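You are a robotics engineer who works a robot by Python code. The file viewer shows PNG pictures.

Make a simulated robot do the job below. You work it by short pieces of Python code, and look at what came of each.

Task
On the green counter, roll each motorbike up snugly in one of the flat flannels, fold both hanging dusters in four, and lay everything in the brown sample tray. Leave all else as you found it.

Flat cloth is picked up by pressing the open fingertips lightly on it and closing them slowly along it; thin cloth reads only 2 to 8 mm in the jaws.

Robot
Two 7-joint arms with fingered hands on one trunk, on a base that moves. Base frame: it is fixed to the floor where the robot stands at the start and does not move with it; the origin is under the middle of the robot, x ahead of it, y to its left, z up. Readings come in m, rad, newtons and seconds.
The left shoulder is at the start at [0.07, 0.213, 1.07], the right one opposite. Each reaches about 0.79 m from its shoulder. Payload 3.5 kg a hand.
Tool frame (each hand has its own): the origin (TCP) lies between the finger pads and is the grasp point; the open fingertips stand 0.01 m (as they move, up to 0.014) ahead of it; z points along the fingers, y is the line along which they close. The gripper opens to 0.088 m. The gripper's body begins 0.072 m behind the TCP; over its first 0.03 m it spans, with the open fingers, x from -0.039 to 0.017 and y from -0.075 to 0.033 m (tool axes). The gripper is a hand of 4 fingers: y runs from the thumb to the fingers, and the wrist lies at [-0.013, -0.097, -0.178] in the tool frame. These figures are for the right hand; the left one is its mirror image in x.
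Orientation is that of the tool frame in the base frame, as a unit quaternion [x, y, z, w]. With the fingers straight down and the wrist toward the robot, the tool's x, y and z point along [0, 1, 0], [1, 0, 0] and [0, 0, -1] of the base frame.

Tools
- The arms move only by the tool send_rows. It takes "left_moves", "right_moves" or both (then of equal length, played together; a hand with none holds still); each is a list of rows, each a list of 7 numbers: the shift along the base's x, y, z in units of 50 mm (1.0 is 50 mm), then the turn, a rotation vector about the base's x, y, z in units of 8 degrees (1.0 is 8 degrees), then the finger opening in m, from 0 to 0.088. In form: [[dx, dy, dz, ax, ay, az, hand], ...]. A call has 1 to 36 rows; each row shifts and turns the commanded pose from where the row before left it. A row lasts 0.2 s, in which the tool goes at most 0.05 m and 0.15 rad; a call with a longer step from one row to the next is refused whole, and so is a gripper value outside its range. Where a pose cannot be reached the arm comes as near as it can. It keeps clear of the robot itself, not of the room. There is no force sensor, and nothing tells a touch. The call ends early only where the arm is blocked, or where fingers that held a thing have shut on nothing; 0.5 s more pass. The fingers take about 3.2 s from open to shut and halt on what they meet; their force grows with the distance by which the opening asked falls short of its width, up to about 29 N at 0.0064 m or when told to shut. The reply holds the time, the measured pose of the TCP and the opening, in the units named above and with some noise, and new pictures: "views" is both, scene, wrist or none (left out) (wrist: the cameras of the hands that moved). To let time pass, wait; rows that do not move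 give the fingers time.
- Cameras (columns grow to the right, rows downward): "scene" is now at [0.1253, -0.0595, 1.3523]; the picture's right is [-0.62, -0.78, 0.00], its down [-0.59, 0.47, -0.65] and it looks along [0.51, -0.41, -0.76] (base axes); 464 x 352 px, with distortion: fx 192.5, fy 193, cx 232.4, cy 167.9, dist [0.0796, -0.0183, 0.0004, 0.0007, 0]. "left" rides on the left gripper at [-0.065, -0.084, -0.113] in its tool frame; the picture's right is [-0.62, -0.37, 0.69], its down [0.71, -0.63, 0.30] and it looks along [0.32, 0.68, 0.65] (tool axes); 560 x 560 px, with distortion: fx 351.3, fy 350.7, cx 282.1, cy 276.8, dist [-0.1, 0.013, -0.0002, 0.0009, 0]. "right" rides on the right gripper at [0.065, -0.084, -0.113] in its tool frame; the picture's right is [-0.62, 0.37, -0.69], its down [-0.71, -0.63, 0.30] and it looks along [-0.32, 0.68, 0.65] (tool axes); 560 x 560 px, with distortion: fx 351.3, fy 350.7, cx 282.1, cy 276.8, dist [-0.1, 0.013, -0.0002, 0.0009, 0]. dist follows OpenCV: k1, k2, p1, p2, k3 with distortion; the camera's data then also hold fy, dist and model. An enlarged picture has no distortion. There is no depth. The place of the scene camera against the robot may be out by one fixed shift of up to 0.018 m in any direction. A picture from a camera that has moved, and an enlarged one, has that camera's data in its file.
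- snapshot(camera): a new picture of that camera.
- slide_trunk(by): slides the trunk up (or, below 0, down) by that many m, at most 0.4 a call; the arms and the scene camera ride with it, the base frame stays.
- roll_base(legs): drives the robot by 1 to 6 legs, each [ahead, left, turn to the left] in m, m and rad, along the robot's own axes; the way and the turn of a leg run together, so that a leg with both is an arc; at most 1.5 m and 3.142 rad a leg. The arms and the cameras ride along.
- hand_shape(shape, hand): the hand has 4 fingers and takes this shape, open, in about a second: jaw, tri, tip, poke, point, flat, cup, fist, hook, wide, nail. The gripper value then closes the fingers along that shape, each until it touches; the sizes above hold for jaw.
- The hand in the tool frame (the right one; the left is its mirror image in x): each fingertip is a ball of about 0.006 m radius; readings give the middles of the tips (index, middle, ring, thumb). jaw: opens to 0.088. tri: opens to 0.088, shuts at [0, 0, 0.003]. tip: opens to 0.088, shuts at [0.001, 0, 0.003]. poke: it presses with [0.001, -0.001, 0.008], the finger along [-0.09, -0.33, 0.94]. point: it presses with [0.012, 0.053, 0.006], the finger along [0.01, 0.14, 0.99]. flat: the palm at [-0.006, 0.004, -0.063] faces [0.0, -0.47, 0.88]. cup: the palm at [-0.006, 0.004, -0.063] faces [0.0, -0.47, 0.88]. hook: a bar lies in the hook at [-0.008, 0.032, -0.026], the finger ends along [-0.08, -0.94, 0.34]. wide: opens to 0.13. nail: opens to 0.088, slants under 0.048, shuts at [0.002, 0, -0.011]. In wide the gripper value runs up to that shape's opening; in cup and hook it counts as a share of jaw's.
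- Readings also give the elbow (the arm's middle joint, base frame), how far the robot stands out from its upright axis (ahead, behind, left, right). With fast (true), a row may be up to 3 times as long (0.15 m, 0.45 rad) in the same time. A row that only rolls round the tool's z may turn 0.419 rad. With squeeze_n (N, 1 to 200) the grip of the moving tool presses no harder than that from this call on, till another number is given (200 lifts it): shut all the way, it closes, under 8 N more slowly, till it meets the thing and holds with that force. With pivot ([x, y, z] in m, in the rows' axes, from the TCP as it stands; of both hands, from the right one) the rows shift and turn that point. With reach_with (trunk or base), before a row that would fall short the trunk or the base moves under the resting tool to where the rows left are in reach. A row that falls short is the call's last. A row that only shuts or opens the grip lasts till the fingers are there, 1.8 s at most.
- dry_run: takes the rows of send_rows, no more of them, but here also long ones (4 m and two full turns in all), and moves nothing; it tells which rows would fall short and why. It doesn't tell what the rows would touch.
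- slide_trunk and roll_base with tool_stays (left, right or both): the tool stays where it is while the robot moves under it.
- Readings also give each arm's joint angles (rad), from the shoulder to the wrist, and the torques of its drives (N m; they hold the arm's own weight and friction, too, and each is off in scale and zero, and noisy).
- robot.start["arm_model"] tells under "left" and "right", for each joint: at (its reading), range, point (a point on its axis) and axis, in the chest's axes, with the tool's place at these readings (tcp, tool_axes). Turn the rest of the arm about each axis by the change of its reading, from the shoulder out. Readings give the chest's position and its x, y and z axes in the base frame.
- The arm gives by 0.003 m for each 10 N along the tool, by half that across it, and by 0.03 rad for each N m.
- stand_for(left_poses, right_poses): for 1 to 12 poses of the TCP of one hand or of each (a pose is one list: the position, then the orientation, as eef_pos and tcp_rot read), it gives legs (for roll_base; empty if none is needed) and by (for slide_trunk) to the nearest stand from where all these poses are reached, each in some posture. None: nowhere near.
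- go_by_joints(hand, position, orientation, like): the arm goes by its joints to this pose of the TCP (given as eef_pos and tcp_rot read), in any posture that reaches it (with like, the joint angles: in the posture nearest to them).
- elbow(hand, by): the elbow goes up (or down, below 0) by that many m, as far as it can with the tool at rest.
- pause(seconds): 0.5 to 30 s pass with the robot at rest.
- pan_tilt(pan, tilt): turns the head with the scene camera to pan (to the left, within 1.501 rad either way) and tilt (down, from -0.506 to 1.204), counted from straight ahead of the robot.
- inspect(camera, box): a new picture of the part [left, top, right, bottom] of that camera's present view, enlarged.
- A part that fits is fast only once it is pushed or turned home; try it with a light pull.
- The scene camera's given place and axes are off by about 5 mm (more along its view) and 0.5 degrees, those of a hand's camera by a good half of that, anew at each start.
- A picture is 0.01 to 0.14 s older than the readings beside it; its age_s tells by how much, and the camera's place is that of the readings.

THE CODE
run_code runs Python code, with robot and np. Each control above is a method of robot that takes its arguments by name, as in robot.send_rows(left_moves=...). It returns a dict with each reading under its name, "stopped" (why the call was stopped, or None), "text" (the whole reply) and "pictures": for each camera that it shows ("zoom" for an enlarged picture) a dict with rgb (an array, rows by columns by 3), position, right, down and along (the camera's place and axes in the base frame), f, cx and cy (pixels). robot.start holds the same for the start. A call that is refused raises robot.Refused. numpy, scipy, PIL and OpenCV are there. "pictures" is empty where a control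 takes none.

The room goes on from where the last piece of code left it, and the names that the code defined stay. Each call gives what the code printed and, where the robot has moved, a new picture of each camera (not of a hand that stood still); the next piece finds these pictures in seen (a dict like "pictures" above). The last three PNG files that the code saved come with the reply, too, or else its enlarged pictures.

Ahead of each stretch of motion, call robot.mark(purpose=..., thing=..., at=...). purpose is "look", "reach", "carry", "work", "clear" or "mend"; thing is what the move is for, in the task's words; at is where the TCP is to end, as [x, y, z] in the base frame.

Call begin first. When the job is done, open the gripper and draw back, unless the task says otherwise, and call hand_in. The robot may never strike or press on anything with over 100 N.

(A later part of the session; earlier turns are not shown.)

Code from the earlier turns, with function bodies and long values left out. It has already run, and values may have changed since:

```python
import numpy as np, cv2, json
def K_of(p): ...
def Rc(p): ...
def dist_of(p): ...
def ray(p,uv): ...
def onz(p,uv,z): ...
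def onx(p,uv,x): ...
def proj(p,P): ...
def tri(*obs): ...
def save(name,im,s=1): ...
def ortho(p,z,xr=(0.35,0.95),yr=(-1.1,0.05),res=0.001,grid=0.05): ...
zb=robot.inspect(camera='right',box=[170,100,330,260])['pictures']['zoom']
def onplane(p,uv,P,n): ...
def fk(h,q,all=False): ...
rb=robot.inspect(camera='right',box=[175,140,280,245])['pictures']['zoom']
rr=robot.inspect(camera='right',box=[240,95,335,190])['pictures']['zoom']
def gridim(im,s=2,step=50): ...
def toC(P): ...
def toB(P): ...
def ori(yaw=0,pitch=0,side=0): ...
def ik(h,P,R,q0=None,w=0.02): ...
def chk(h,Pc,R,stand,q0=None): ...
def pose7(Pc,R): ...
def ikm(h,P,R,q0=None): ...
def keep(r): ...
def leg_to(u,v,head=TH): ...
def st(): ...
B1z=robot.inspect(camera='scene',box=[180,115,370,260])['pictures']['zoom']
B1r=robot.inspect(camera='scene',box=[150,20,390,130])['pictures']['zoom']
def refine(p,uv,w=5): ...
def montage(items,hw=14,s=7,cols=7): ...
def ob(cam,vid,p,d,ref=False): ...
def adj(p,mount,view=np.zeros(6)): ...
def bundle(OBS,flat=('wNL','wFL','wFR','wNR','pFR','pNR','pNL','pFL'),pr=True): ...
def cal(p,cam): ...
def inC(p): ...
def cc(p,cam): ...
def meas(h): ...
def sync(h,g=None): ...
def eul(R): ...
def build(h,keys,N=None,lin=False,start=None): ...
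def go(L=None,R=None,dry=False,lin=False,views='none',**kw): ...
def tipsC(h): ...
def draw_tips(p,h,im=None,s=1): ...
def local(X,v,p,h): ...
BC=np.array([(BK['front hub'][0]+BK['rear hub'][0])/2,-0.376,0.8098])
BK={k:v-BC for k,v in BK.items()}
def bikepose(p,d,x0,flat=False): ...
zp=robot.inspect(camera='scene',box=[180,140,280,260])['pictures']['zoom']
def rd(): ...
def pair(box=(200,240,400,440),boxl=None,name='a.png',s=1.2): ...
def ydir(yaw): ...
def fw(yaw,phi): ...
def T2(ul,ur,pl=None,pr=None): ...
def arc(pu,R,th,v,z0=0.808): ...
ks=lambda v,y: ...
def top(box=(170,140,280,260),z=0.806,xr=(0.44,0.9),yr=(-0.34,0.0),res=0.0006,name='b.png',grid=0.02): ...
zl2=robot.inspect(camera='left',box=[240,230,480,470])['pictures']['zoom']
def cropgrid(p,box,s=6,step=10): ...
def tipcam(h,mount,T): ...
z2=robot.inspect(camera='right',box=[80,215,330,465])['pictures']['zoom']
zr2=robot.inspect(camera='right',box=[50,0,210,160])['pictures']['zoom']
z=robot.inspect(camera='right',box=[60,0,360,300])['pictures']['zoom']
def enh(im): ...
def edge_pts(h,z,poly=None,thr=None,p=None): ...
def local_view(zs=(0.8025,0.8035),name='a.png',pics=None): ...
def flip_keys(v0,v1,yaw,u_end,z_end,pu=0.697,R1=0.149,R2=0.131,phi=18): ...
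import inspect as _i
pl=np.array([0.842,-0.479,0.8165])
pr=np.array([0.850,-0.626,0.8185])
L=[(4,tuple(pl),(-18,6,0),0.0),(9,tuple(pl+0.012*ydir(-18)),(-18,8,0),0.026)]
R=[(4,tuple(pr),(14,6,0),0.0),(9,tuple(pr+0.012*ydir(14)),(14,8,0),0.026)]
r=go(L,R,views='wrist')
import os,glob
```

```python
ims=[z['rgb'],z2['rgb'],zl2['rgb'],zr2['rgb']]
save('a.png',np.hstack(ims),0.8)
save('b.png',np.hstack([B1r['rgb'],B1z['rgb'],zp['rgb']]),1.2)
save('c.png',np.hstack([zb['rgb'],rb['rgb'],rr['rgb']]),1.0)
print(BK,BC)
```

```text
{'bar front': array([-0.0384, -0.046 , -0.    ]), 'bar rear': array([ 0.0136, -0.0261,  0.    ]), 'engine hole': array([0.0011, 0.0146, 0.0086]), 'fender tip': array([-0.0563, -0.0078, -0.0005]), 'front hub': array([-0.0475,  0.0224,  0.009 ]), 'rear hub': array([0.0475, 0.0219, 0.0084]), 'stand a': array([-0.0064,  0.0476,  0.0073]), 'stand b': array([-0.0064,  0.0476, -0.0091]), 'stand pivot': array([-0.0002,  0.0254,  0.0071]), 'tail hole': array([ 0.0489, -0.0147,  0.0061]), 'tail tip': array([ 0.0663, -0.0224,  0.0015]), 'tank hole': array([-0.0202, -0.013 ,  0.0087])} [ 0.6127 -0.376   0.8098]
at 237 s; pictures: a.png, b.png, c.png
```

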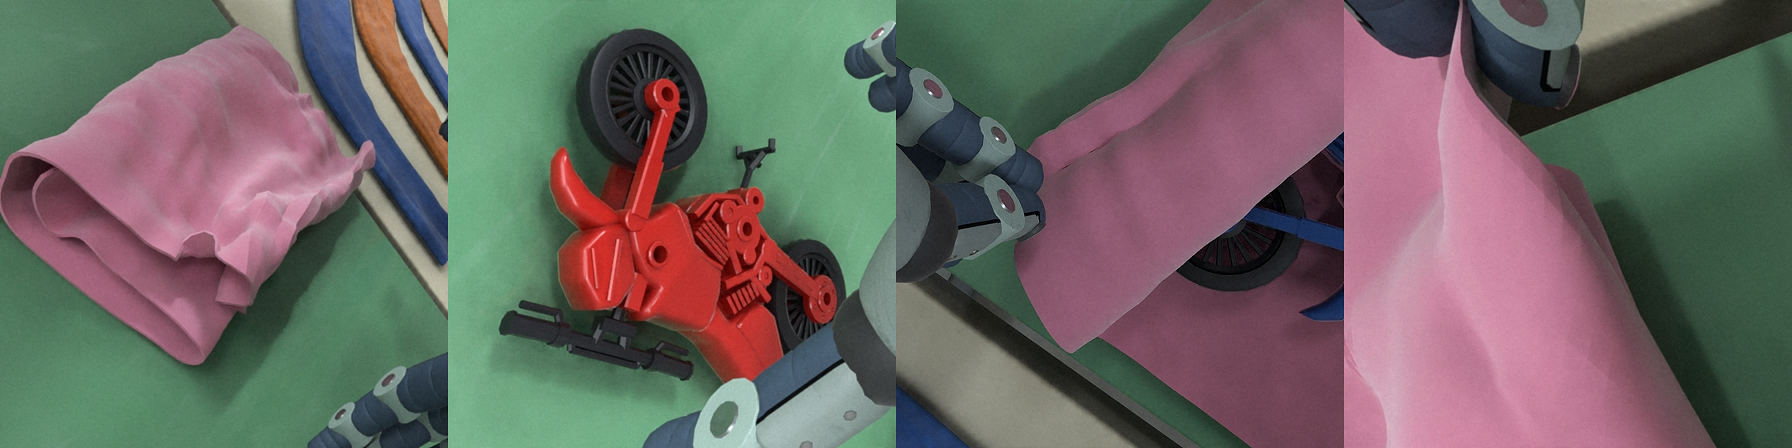

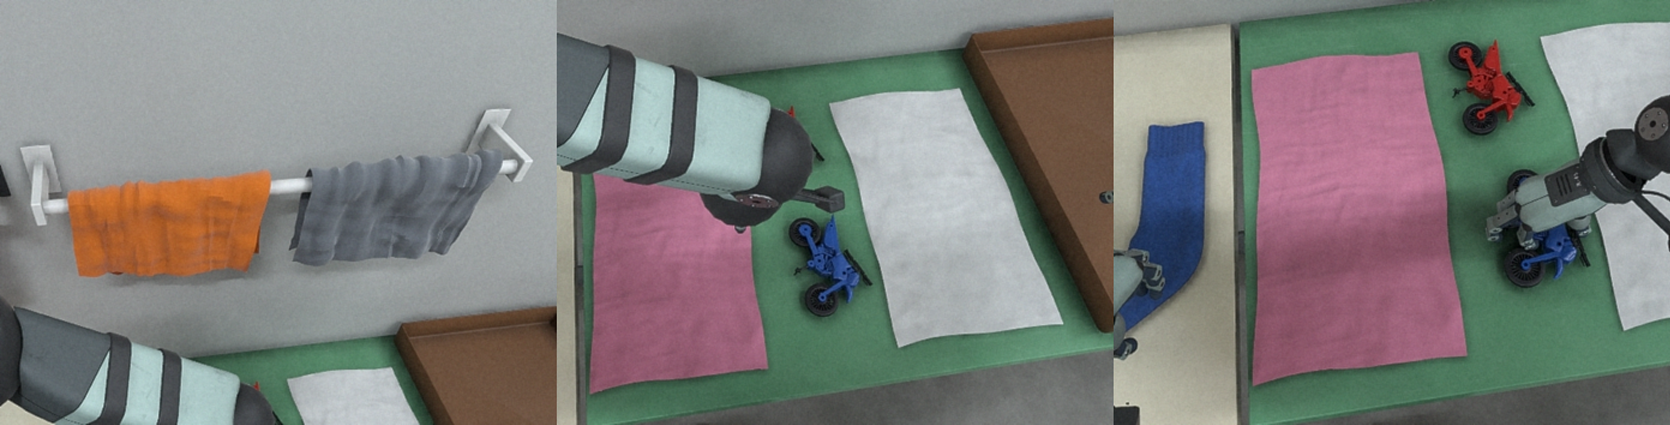

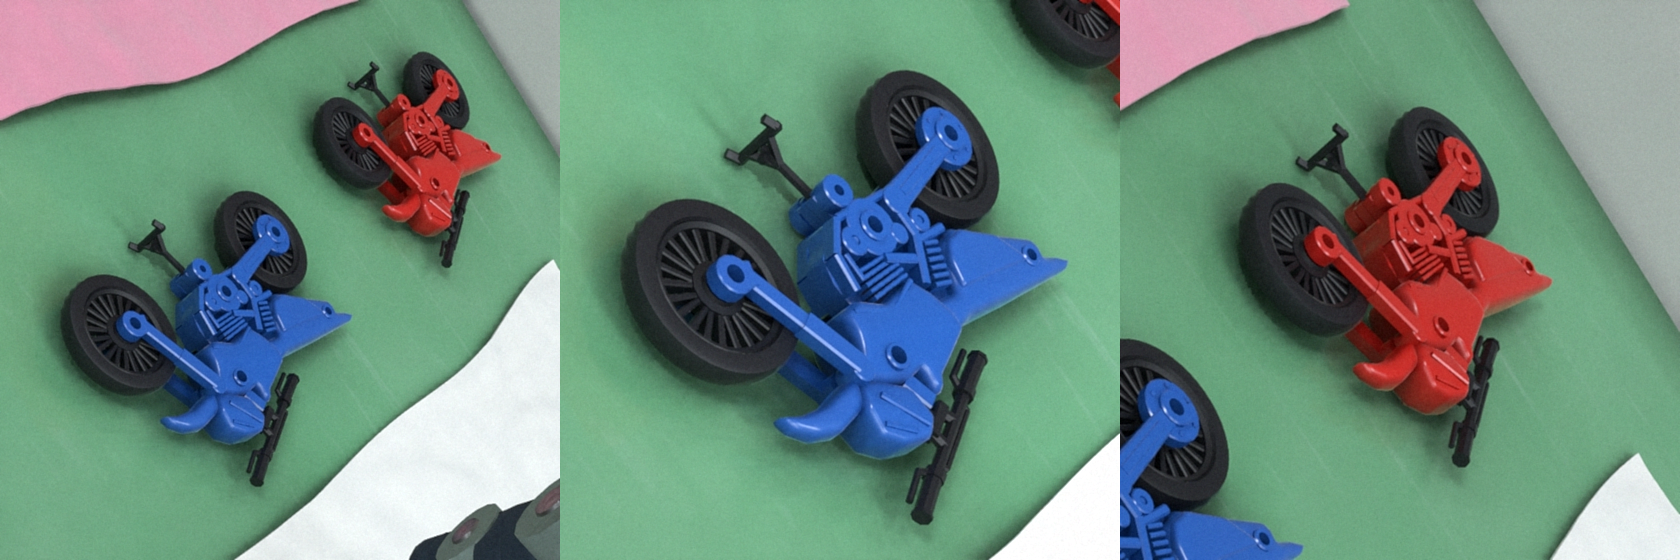

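```python
robot.mark(purpose='reach',thing='white flannel roll with the red motorbike',at=list(toB([0.745,-0.560,0.845])))
L=[(3,(0.850,-0.478,0.845),(-18,8,0),0.03),(9,(0.79,-0.41,0.90),(-30,6,0),0.031),(17,(0.72,-0.345,0.885),(-48,5,0),0.031)]
R=[(3,(0.860,-0.624,0.85),(14,8,0),0.04),(9,(0.80,-0.59,0.885),(6,4,0),0.073),(17,(0.745,-0.560,0.845),(-2,0,0),0.114)]
go(L,R,dry=True)
r=go(L,R,views='wrist'); rd()
print(tipsC('right'))
zs=top(box=(175,135,265,215),z=0.812,xr=(0.62,0.90),yr=(-0.70,-0.42),res=0.0004)
save('a.png',np.hstack([r['pictures']['left']['rgb'],r['pictures']['right']['rgb']]),1.3)
```

```text
left max step 0.022 m 0.052 rad
right max step 0.016 m 0.034 rad
every row is in reach
left fingertips at the last pose, as now bent (base frame): [[0.69, -0.432, 0.883], [0.702, -0.423, 0.883], [0.713, -0.415, 0.886], [0.671, -0.397, 0.881]]
right fingertips at the last pose, as now bent (base frame): [[0.708, -0.627, 0.843], [0.706, -0.641, 0.843], [0.704, -0.655, 0.846], [0.669, -0.627, 0.844]]
left at [ 0.7188 -0.3459  0.8845] ypr [-48.2   5.1  -0.1] off mm [-1.2 -0.9 -0.5] grip 0.0306 q [ 1.48  0.98  1.08  1.74  0.28  0.03 -1.75]
right at [ 0.7454 -0.5605  0.8462] ypr [-1.9 -0.1 -0.1] off mm [ 0.4 -0.5  1.2] grip 0.1131 q [ 1.42  0.13  1.13  1.44  0.93  0.72 -0.28]
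  left tq [11.31, 0.95, 4.86, 1.79, -1.01, 0.06, 0.09] tips [[-4.5, 20.9, 2.8], [9.2, 20.7, 3.0], [22.6, 22.2, -0.1], [-0.8, -21.6, 2.1]]
  right tq [15.31, -0.11, 4.73, 0.15, -0.39, 0.29, -0.01] tips [[5.1, 62.3, -5.7], [-9.7, 63.1, -3.2], [-23.6, 63.0, -7.7], [0.2, -62.8, -5.7]]
[[ 0.8078 -0.5575  0.8518]
 [ 0.8081 -0.5723  0.8493]
 [ 0.8076 -0.5862  0.8539]
 [ 0.6826 -0.5583  0.852 ]]
at 241 s; pictures: scene, right, left, b.png, a.png
```

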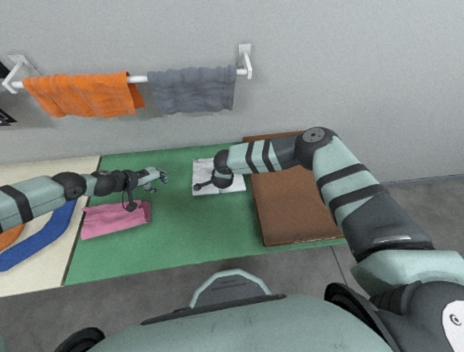

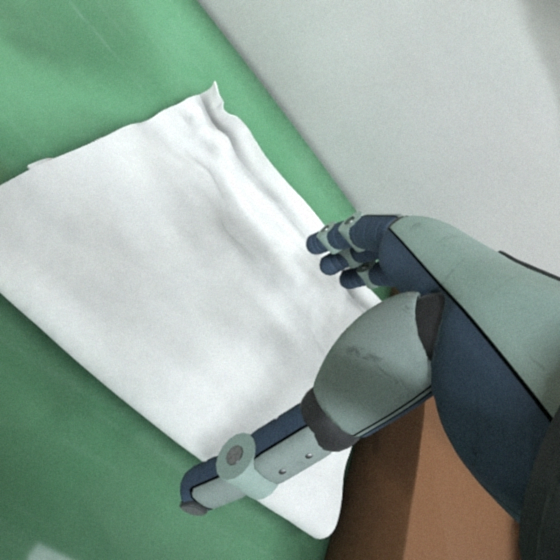

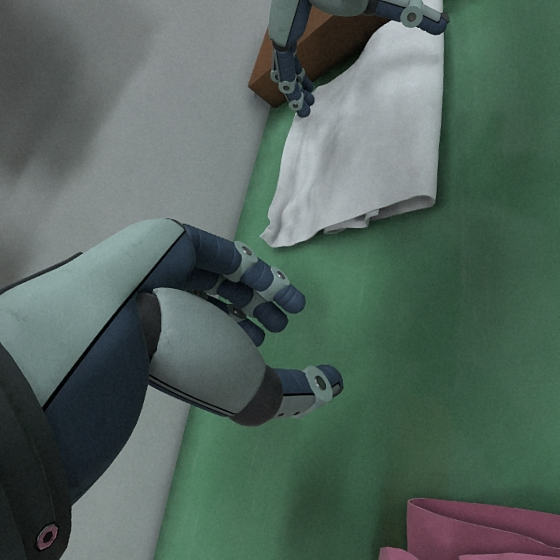

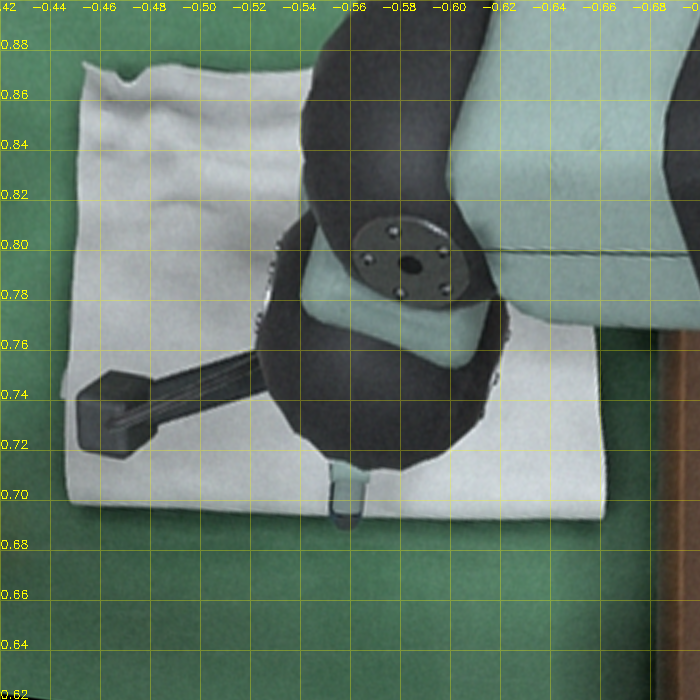

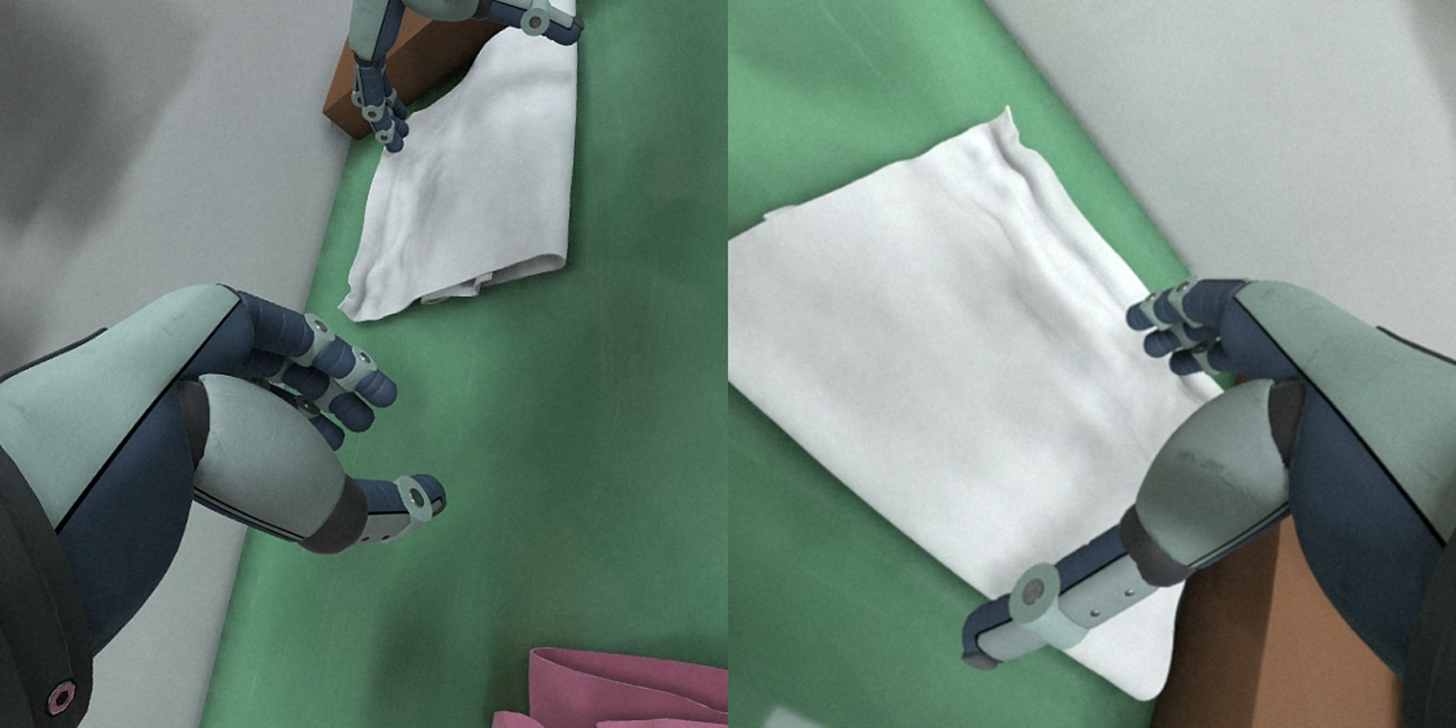

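```python
zl=robot.inspect(camera='left',box=[245,90,455,300])['pictures']['zoom'];save('a.png',gridim(zl['rgb']) if False else zl['rgb'],1.7)
Pl=cc(zl,'left')
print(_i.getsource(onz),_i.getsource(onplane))
zr=robot.inspect(camera='right',box=[0,60,300,360])['pictures']['zoom'];save('b.png',zr['rgb'],1.5)
```

```text
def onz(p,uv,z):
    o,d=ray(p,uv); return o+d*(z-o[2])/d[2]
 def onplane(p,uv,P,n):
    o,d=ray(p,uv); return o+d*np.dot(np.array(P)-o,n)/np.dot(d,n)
at 241 s; pictures: a.png, b.png
```

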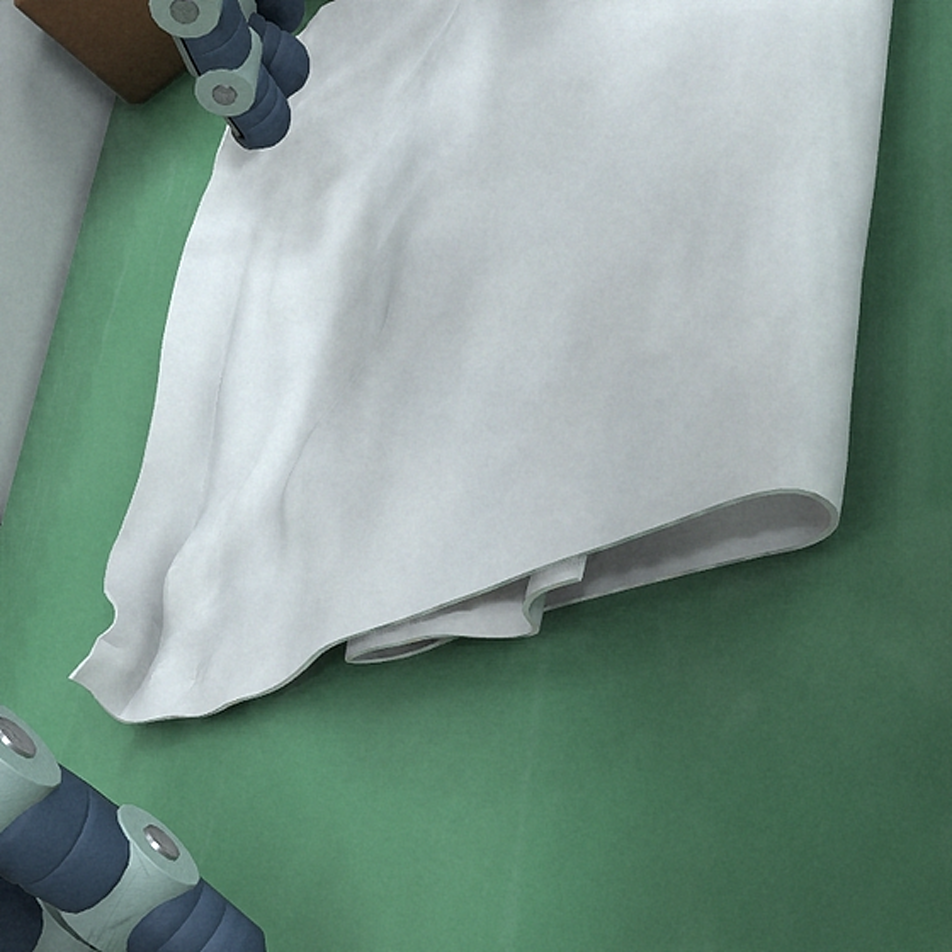

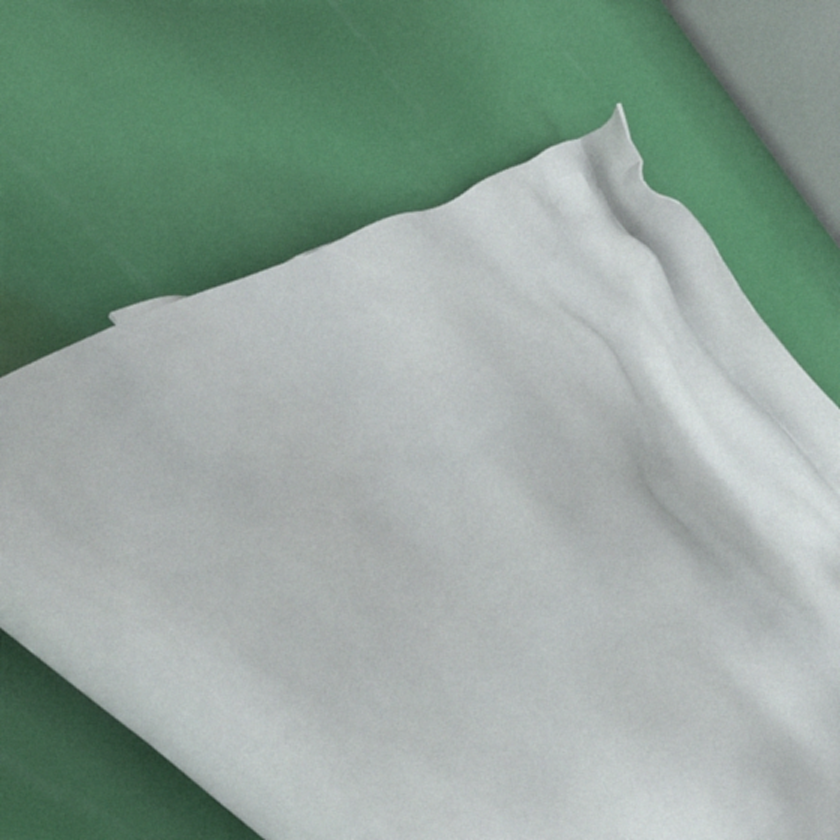

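```python
for nm,uv,z_ in [('far fold',(347,657),0.806),('flap corner',(585,570),0.815),('near fold',(838,515),0.812),('tail corner',(70,678),0.812),('tail low',(125,722),0.803),('near fold mid',(868,250),0.812)]:
    print(nm,np.round(onz(Pl,np.array(uv)/1.7,z_),4))
print(np.round(onplane(Pl,np.array((790,490))/1.7,[0,-0.448,0],np.array([0,1,0])),4))
```

```text
far fold [ 0.7957 -0.4592  0.806 ]
flap corner [ 0.7364 -0.4555  0.815 ]
near fold [ 0.6968 -0.454   0.812 ]
tail corner [ 0.8797 -0.4718  0.812 ]
tail low [ 0.8667 -0.4616  0.803 ]
near fold mid [ 0.6942 -0.5004  0.812 ]
[ 0.6954 -0.448   0.8283]
at 241 s; pictures: none, as the robot has not moved
```

```python
robot.mark(purpose='reach',thing='white flannel roll with the red motorbike',at=list(toB([0.744,-0.560,0.813])))
R=[(3,(0.745,-0.560,0.818),(-2,1,0),0.114),(5,(0.745,-0.560,0.807),(-2,1,0),0.114),(10,(0.744,-0.560,0.8135),(-2,1,0),0.088),(14,(0.744,-0.560,0.8145),(-2,1,0),0.066),(16,(0.744,-0.560,0.8145),(-2,1,0),0.06)]
r=go(None,R,views='wrist',lin=True,squeeze_n=10); rd()
print(tipsC('right'))
zl=robot.inspect(camera='left',box=[245,50,495,300])['pictures']['zoom']
save('a.png',np.hstack([zl['rgb'],r['pictures']['right']['rgb']]),1.5)
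```

```text
right at [ 0.7452 -0.5606  0.8155] ypr [-1.9  1.1  0.1] off mm [ 1.2 -0.6  1. ] grip 0.0765 q [ 1.36  0.11  1.06  1.38  0.81  0.75 -0.32]
  left tq [10.92, 0.51, 4.86, 1.62, -1.02, -0.03, 0.05] tips [[-4.5, 20.9, 2.8], [9.2, 20.7, 3.0], [22.6, 22.2, -0.1], [-0.8, -21.6, 2.1]]
  right tq [14.79, -0.67, 4.63, -0.21, -0.32, 0.43, 0.0] tips [[5.5, 34.2, 3.2], [-10.3, 45.1, 2.7], [-23.3, 43.1, -0.3], [1.4, -47.3, 1.7]]
[[ 0.7796 -0.5562  0.813 ]
 [ 0.7899 -0.5723  0.8137]
 [ 0.7875 -0.5853  0.8166]
 [ 0.698  -0.5576  0.8129]]
at 245 s; pictures: scene, right, a.png
```

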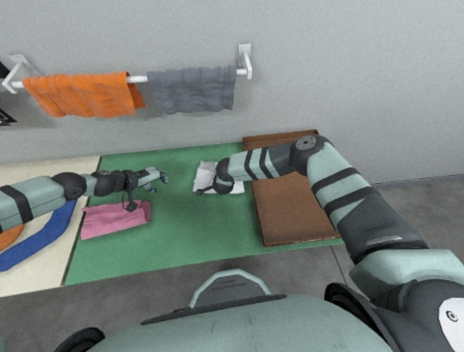

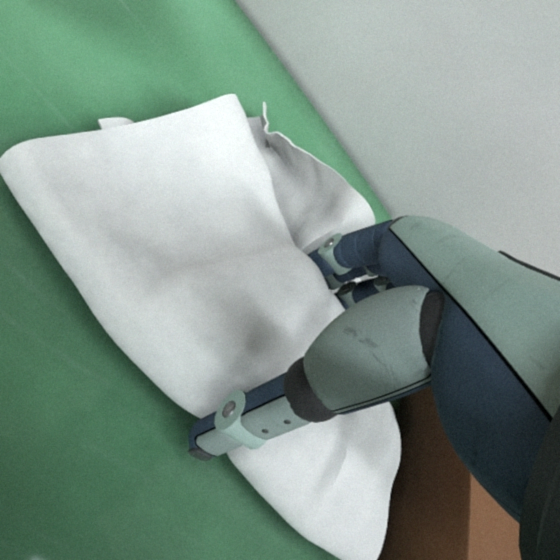

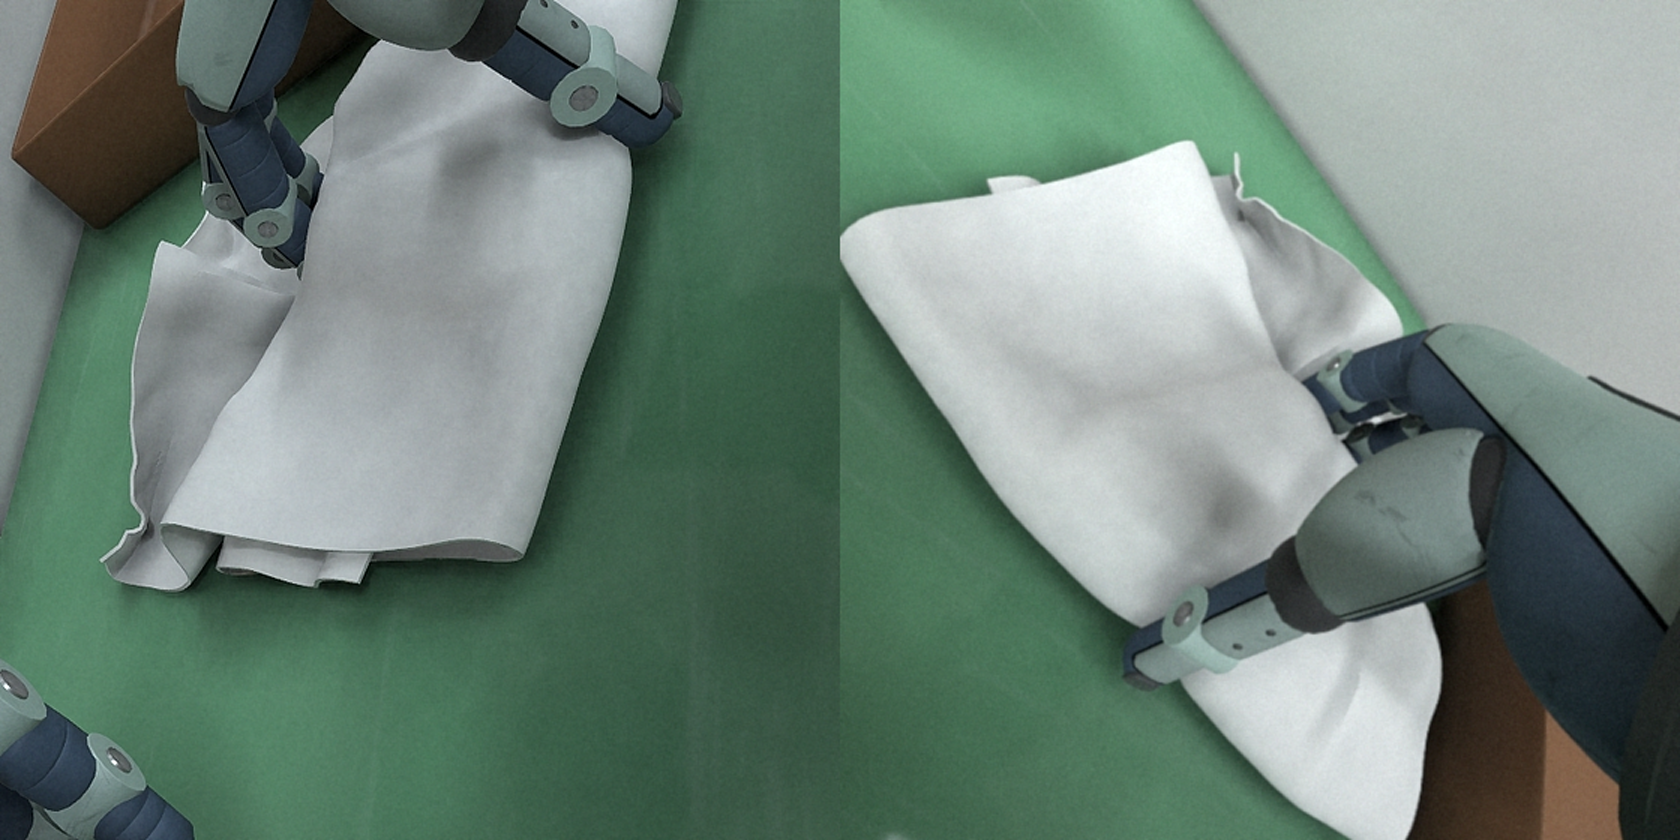

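```python
robot.mark(purpose='work',thing='white flannel roll: lay it over on its tail',at=list(toB([0.715,-0.560,0.875])))
R=[(3,(0.742,-0.560,0.828),(-2,0,0),0.06),(9,(0.715,-0.560,0.875),(-2,-12,0),0.06)]
r=go(None,R,views='wrist'); rd()
zl=robot.inspect(camera='left',box=[260,0,559,299])['pictures']['zoom']
save('a.png',np.hstack([zl['rgb'],r['pictures']['right']['rgb']]),1.5)
zs=robot.inspect(camera='scene',box=[175,140,265,220])['pictures']['zoom'];save('b.png',zs['rgb'],1.5)
```

```text
right at [ 0.7155 -0.5609  0.8757] ypr [ -2.  -12.1  -0.1] off mm [ 0.5 -0.9  0.7] grip 0.0759 q [ 1.47  0.16  1.24  1.48  1.12  0.5  -0.23]
  left tq [10.98, 0.61, 4.98, 1.57, -0.98, -0.03, 0.04] tips [[-4.5, 20.9, 2.8], [9.2, 20.7, 3.0], [22.6, 22.2, -0.1], [-0.8, -21.6, 2.1]]
  right tq [15.32, -0.61, 5.29, -0.26, -0.09, 0.21, -0.03] tips [[4.6, 32.2, 4.2], [-10.3, 45.1, 2.7], [-22.6, 44.2, -0.2], [1.4, -47.3, 1.7]]
at 247 s; pictures: scene, right, a.png, b.png
```

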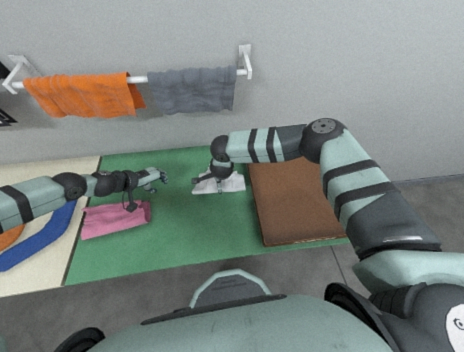

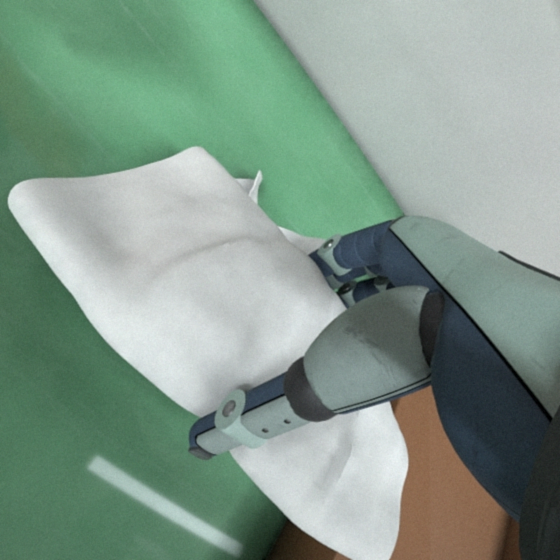

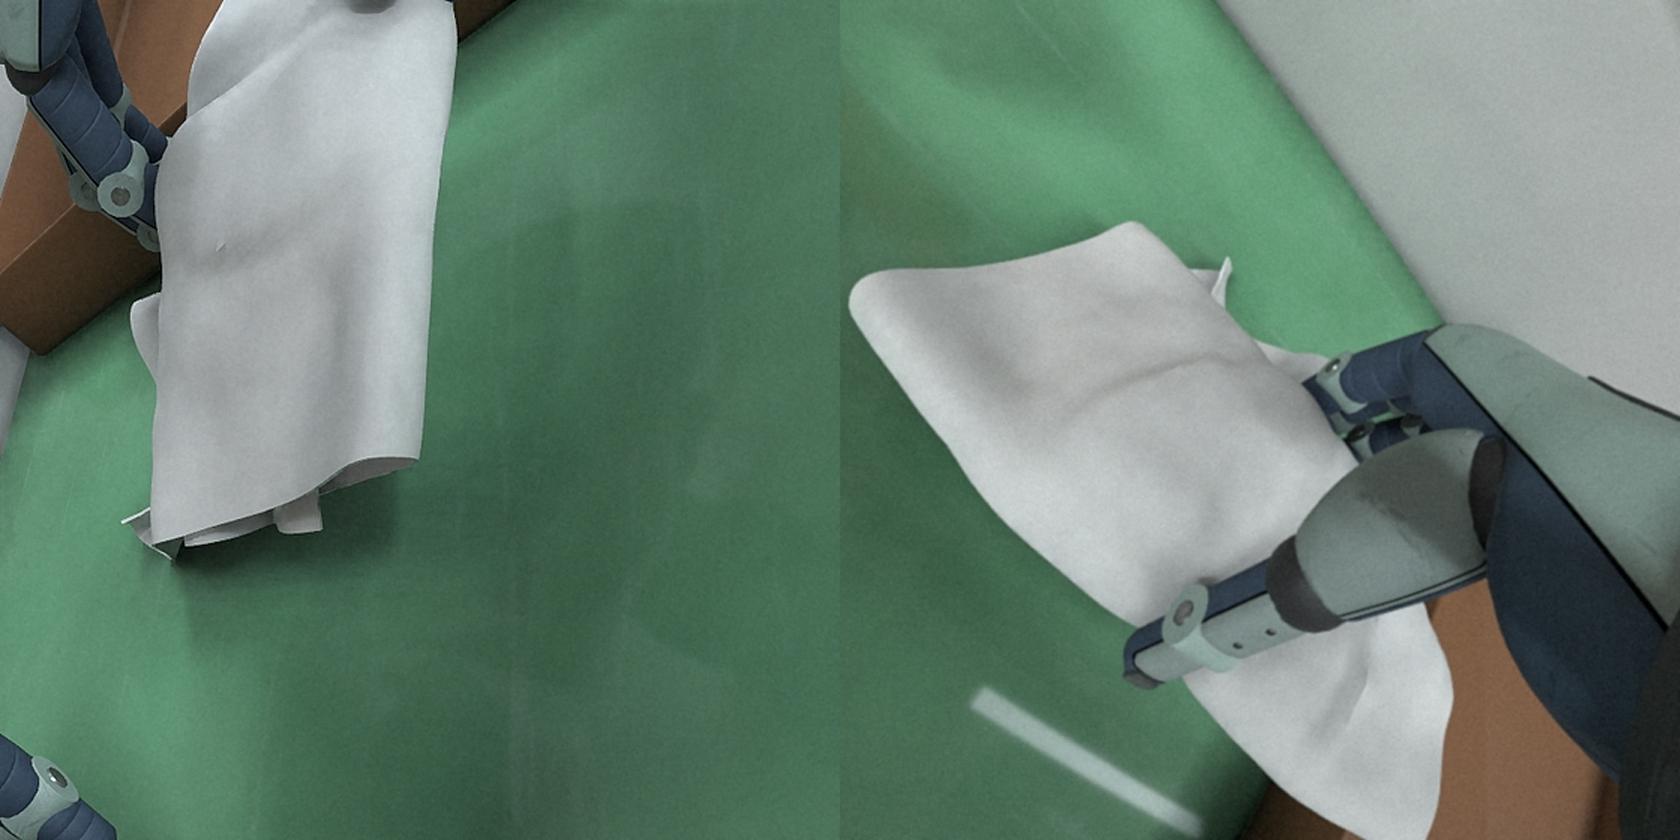

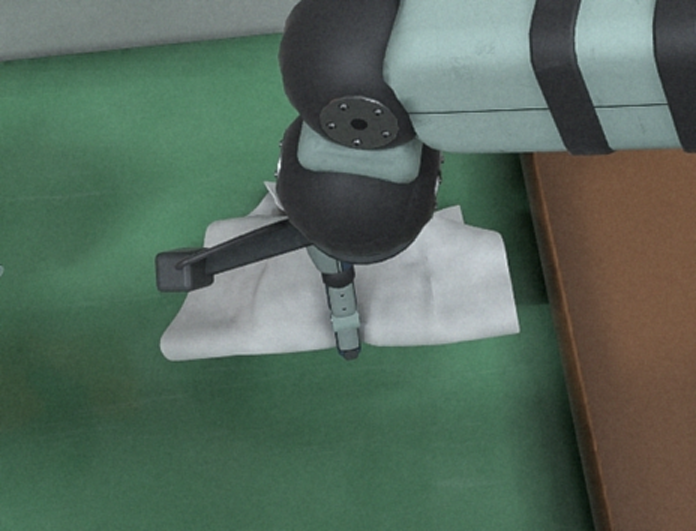

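```python
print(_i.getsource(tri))
Pl=cc(zl,'left');Pr=cc(r['pictures']['right'],'right');Ps=cc(zs,'scene')
print(tri([(Pl,np.array((122,522))/1.5),(Pr,(258.7,172))]))
print(tri([(Pl,np.array((135,303))/1.5),(Pr,(323,237))]))
print(tri([(Pl,np.array((135,303))/1.5),(Ps,np.array((268,183))/1.5)]))
print(tri([(Pl,np.array((153,543))/1.5),(Pr,((1132-840)/1.5,222/1.5))]))
print(tri([(Pl,np.array((418,460))/1.5),(Pr,((852-840)/1.5,290/1.5))]))
for z_ in (0.805,0.82,0.84): print(z_,onz(Ps,np.array((458,206))/1.5,z_),onz(Pl,np.array((173,560))/1.5,z_))
print(tipsC('right'))
```

```text
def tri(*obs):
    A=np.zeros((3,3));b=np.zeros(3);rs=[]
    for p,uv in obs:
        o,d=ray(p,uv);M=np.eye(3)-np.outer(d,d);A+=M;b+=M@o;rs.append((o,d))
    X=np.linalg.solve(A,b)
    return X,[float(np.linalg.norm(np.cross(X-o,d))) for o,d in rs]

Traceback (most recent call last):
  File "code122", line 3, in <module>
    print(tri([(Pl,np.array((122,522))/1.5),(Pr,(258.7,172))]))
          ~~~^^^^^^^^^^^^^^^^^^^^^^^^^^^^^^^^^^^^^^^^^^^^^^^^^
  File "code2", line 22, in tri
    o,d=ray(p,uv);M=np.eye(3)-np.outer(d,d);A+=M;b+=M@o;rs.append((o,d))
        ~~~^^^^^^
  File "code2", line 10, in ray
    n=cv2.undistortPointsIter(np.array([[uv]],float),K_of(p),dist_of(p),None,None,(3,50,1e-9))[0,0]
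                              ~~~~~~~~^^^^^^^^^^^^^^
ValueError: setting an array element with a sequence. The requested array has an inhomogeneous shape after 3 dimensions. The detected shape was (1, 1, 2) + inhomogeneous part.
at 247 s; pictures: none, as the robot has not moved
```

```python
print(tri((Pl,np.array((122,522))/1.5),(Pr,(258.7,172))))
print(tri((Pl,np.array((135,303))/1.5),(Pr,(323,237))))
print(tri((Pl,np.array((135,303))/1.5),(Ps,np.array((268,183))/1.5)))
print(tri((Pl,np.array((153,543))/1.5),(Pr,((1132-840)/1.5,222/1.5))))
print(tri((Pl,np.array((418,460))/1.5),(Pr,((852-840)/1.5,290/1.5))))
for z_ in (0.805,0.82,0.84): print(z_,onz(Ps,np.array((458,206))/1.5,z_),onz(Pl,np.array((173,560))/1.5,z_))
print(tipsC('right'))
```

```text
(array([ 0.8139, -0.5148,  0.8257]), [0.002916271648118065, 0.0029162716481181752])
(array([ 0.7811, -0.5593,  0.867 ]), [0.004162958005848269, 0.004162958005848394])
(array([ 0.7627, -0.5247,  0.8869]), [0.009866426711241622, 0.009866426711241397])
(array([ 0.7759, -0.4797,  0.8425]), [0.002422805984682473, 0.0024228059846826263])
(array([ 0.6863, -0.4522,  0.8587]), [0.005310595672598106, 0.005310595672597979])
0.805 [ 0.7929 -0.6385  0.805 ] [ 0.8018 -0.5068  0.805 ]
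0.82 [ 0.7838 -0.6368  0.82  ] [ 0.7861 -0.4916  0.82  ]
0.84 [ 0.7717 -0.6346  0.84  ] [ 0.7652 -0.4714  0.84  ]
[[ 0.7462 -0.5574  0.8648]
 [ 0.7586 -0.5727  0.8636]
 [ 0.7579 -0.585   0.8666]
 [ 0.6689 -0.5579  0.884 ]]
at 247 s; pictures: none, as the robot has not moved
```

```python
def far(u,z,pit,v=-0.560,yaw=-2,y=0.045):
    "TCP pose for far fingertips at (u,z)"
    Rm=ori(yaw,pit,0);p=np.array([u,v,z])-Rm@np.array([0,y,0.003]);p[1]=v
    return tuple(p),(yaw,pit,0)
robot.mark(purpose='work',thing='white flannel roll: lay it over on its tail',at=list(toB(far(0.745,0.829,-32)[0])))
R=[(4,*far(0.705,0.872,-30),0.06),(8,*far(0.675,0.866,-42),0.06),(12,*far(0.700,0.843,-42),0.06),(17,*far(0.748,0.828,-32),0.06)]
print([np.round(k[1],3) for k in R])
go(None,R,dry=True)
```

```text
[array([ 0.668, -0.56 ,  0.897]), array([ 0.644, -0.56 ,  0.898]), array([ 0.669, -0.56 ,  0.875]), array([ 0.711, -0.56 ,  0.854])]
right max step 0.018 m 0.104 rad
every row is in reach
right fingertips at the last pose, as now bent (base frame): [[0.681, -0.625, 0.835], [0.69, -0.64, 0.829], [0.689, -0.654, 0.832], [0.615, -0.619, 0.878]]
at 247 s; pictures: scene
```

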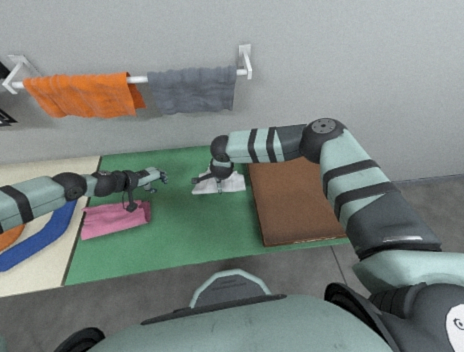

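```python
r=go(None,R,views='wrist'); rd()
zl=robot.inspect(camera='left',box=[260,0,559,299])['pictures']['zoom']
save('a.png',np.hstack([zl['rgb'],r['pictures']['right']['rgb']]),1.5)
zs=robot.inspect(camera='scene',box=[175,140,265,220])['pictures']['zoom'];save('b.png',zs['rgb'],1.5)
```

```text
right at [ 0.7128 -0.5605  0.8551] ypr [ -1.9 -31.8   0.2] off mm [ 1.3 -0.5  0.7] grip 0.0672 q [ 1.51  0.    1.06  1.09  1.04 -0.08 -0.38]
  left tq [11.05, 0.56, 4.95, 1.61, -0.98, -0.03, 0.04] tips [[-4.5, 20.9, 2.8], [9.2, 20.7, 3.0], [22.6, 22.2, -0.1], [-0.8, -21.6, 2.1]]
  right tq [15.62, -0.17, 3.99, -0.98, -0.14, 0.09, 0.04] tips [[3.6, 29.3, 3.8], [-9.2, 38.4, 2.3], [-24.0, 48.4, 1.3], [1.8, -39.6, 3.6]]
at 251 s; pictures: scene, right, a.png, b.png
```

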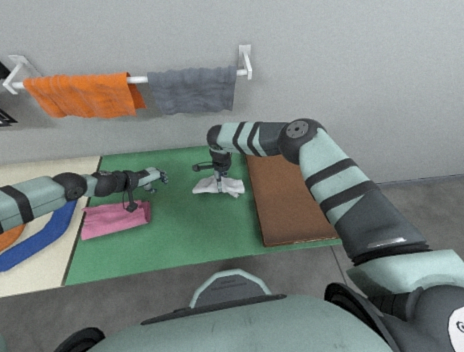

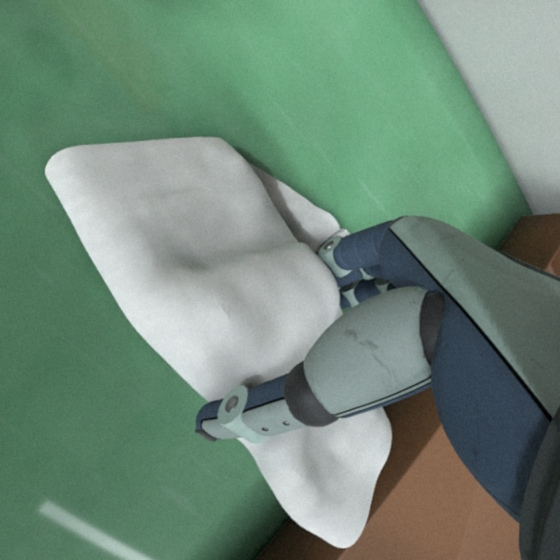

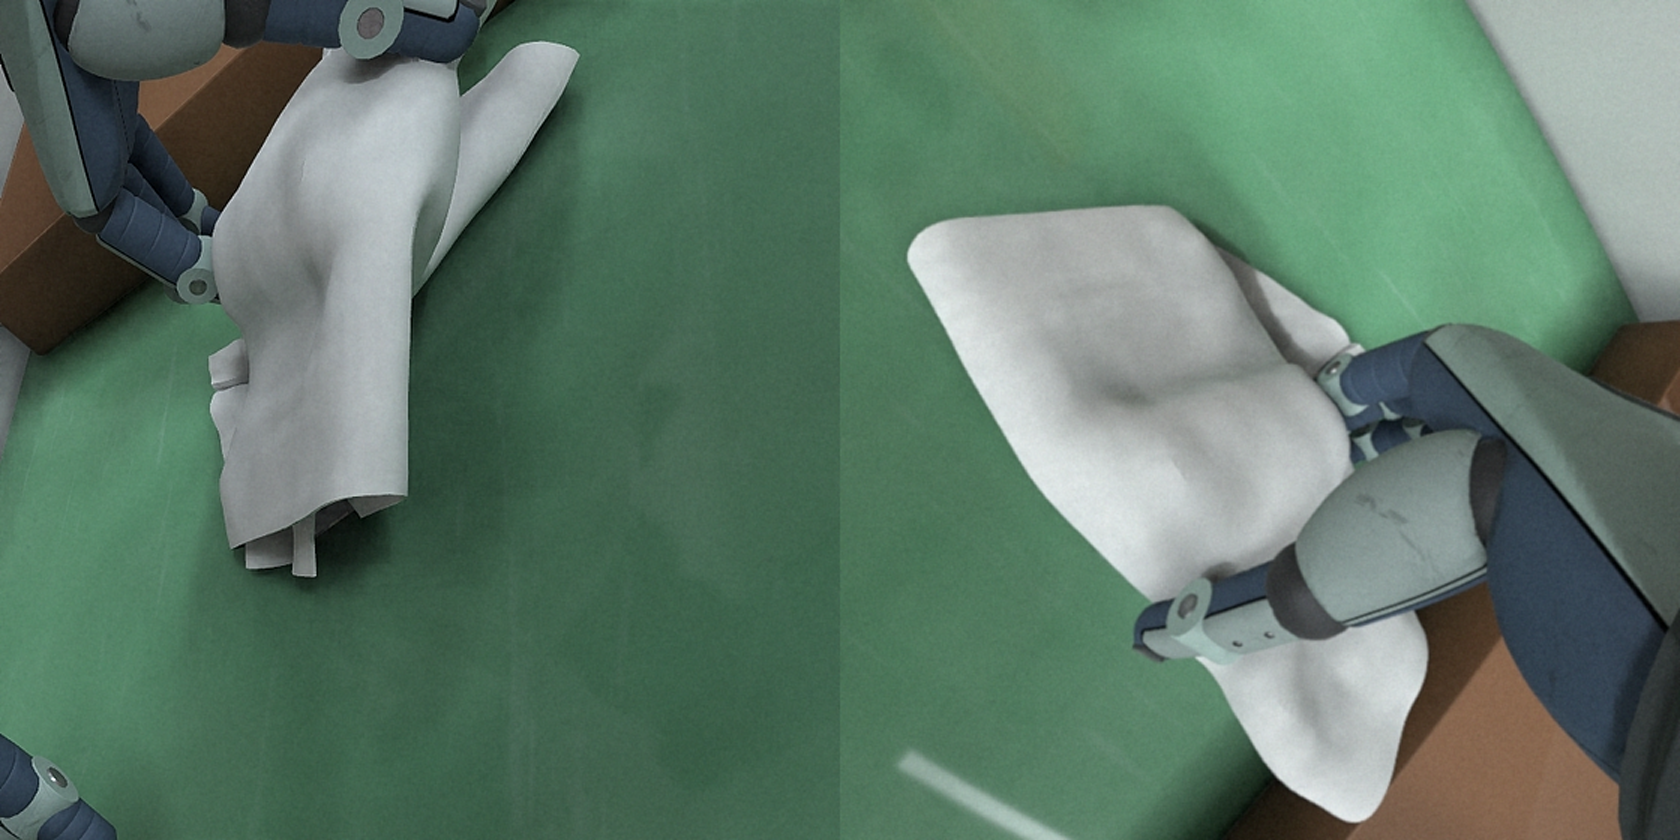

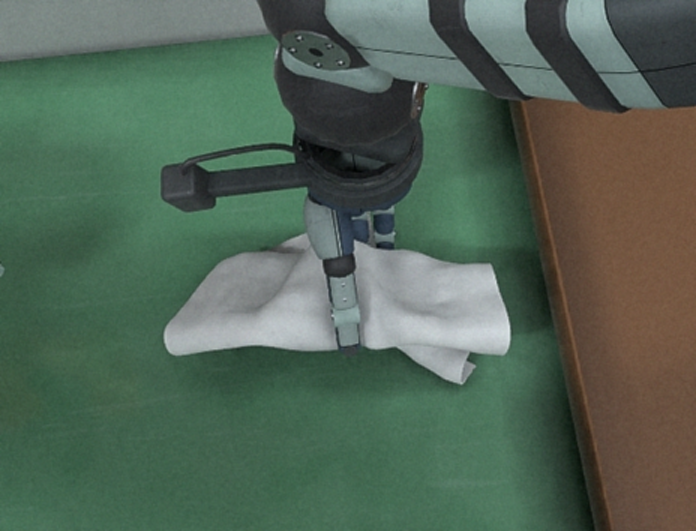

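```python
zl=robot.inspect(camera='left',box=[300,60,460,220])['pictures']['zoom']
zr=robot.inspect(camera='right',box=[200,120,400,320])['pictures']['zoom']
save('a.png',np.hstack([zl['rgb'],zr['rgb']]),1.5)
print(tipsC('right'))
zs=top(box=(175,140,265,220),z=0.83,xr=(0.60,0.86),yr=(-0.70,-0.42),res=0.0004)
```

```text
[[ 0.7358 -0.5576  0.8364]
 [ 0.7439 -0.5706  0.8329]
 [ 0.7524 -0.5857  0.8284]
 [ 0.6773 -0.5575  0.8729]]
at 251 s; pictures: a.png, b.png
```

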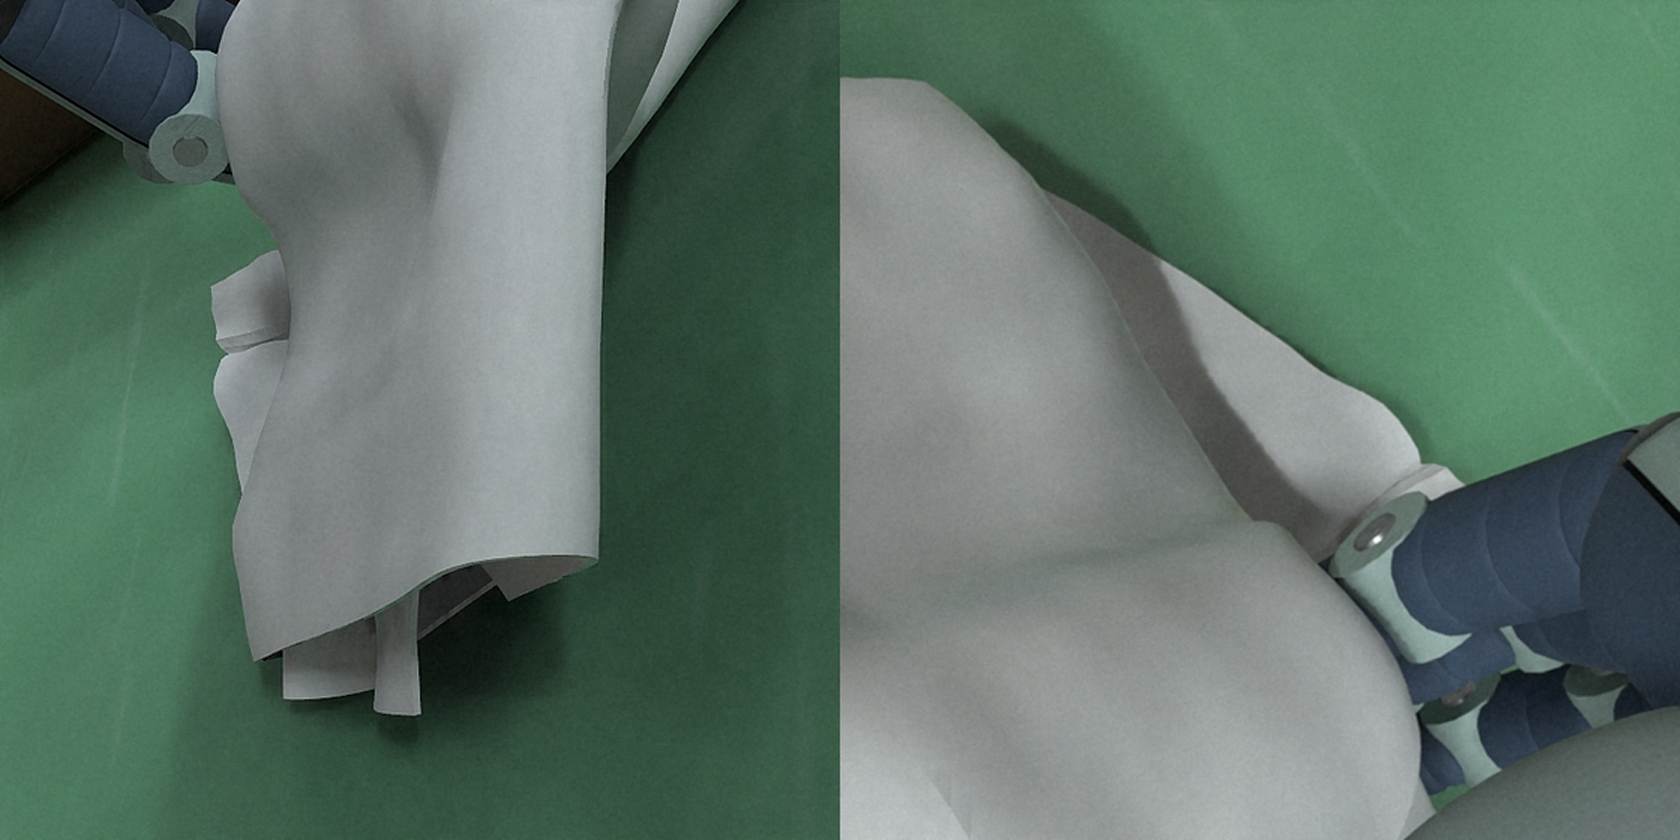

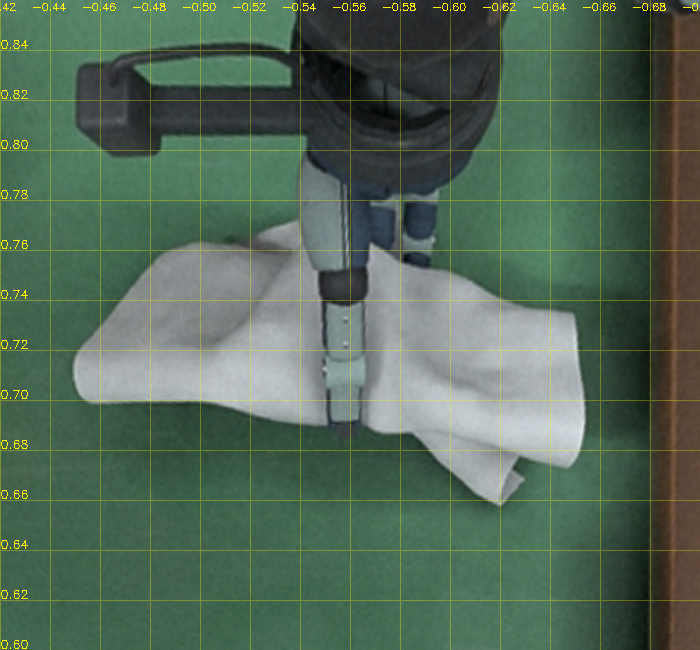

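```python
R=[(3,(0.730,-0.558,0.840),(-2,-24,0),0.06),(6,(0.745,-0.556,0.826),(-2,-10,0),0.06),(9,(0.752,-0.555,0.818),(-2,0,0),0.06)]
robot.mark(purpose='work',thing='white flannel roll: lay it over on its tail',at=list(toB(R[-1][1])))
r=go(None,R,views='wrist'); rd()
zl=robot.inspect(camera='left',box=[245,40,505,300])['pictures']['zoom']
save('a.png',np.hstack([zl['rgb'],r['pictures']['right']['rgb']]),1.5)
zs=top(box=(175,135,265,215),z=0.815,xr=(0.62,0.88),yr=(-0.70,-0.42),res=0.0004)
```

```text
right at [ 0.753  -0.556   0.8194] ypr [-1.9  0.3  0. ] off mm [ 1.  -1.   1.4] grip 0.0603 q [ 1.44  0.03  0.93  1.34  0.78  0.63 -0.21]
  left tq [10.83, 0.28, 4.97, 1.46, -1.0, -0.05, 0.05] tips [[-4.5, 20.9, 2.8], [9.2, 20.7, 3.0], [22.6, 22.2, -0.1], [-0.8, -21.6, 2.1]]
  right tq [14.29, -0.62, 3.57, -0.87, -0.1, 0.14, -0.01] tips [[3.7, 27.9, 3.0], [-8.8, 34.9, 4.1], [-23.2, 49.0, 0.2], [2.3, -42.2, 3.0]]
at 253 s; pictures: scene, right, a.png, b.png
```

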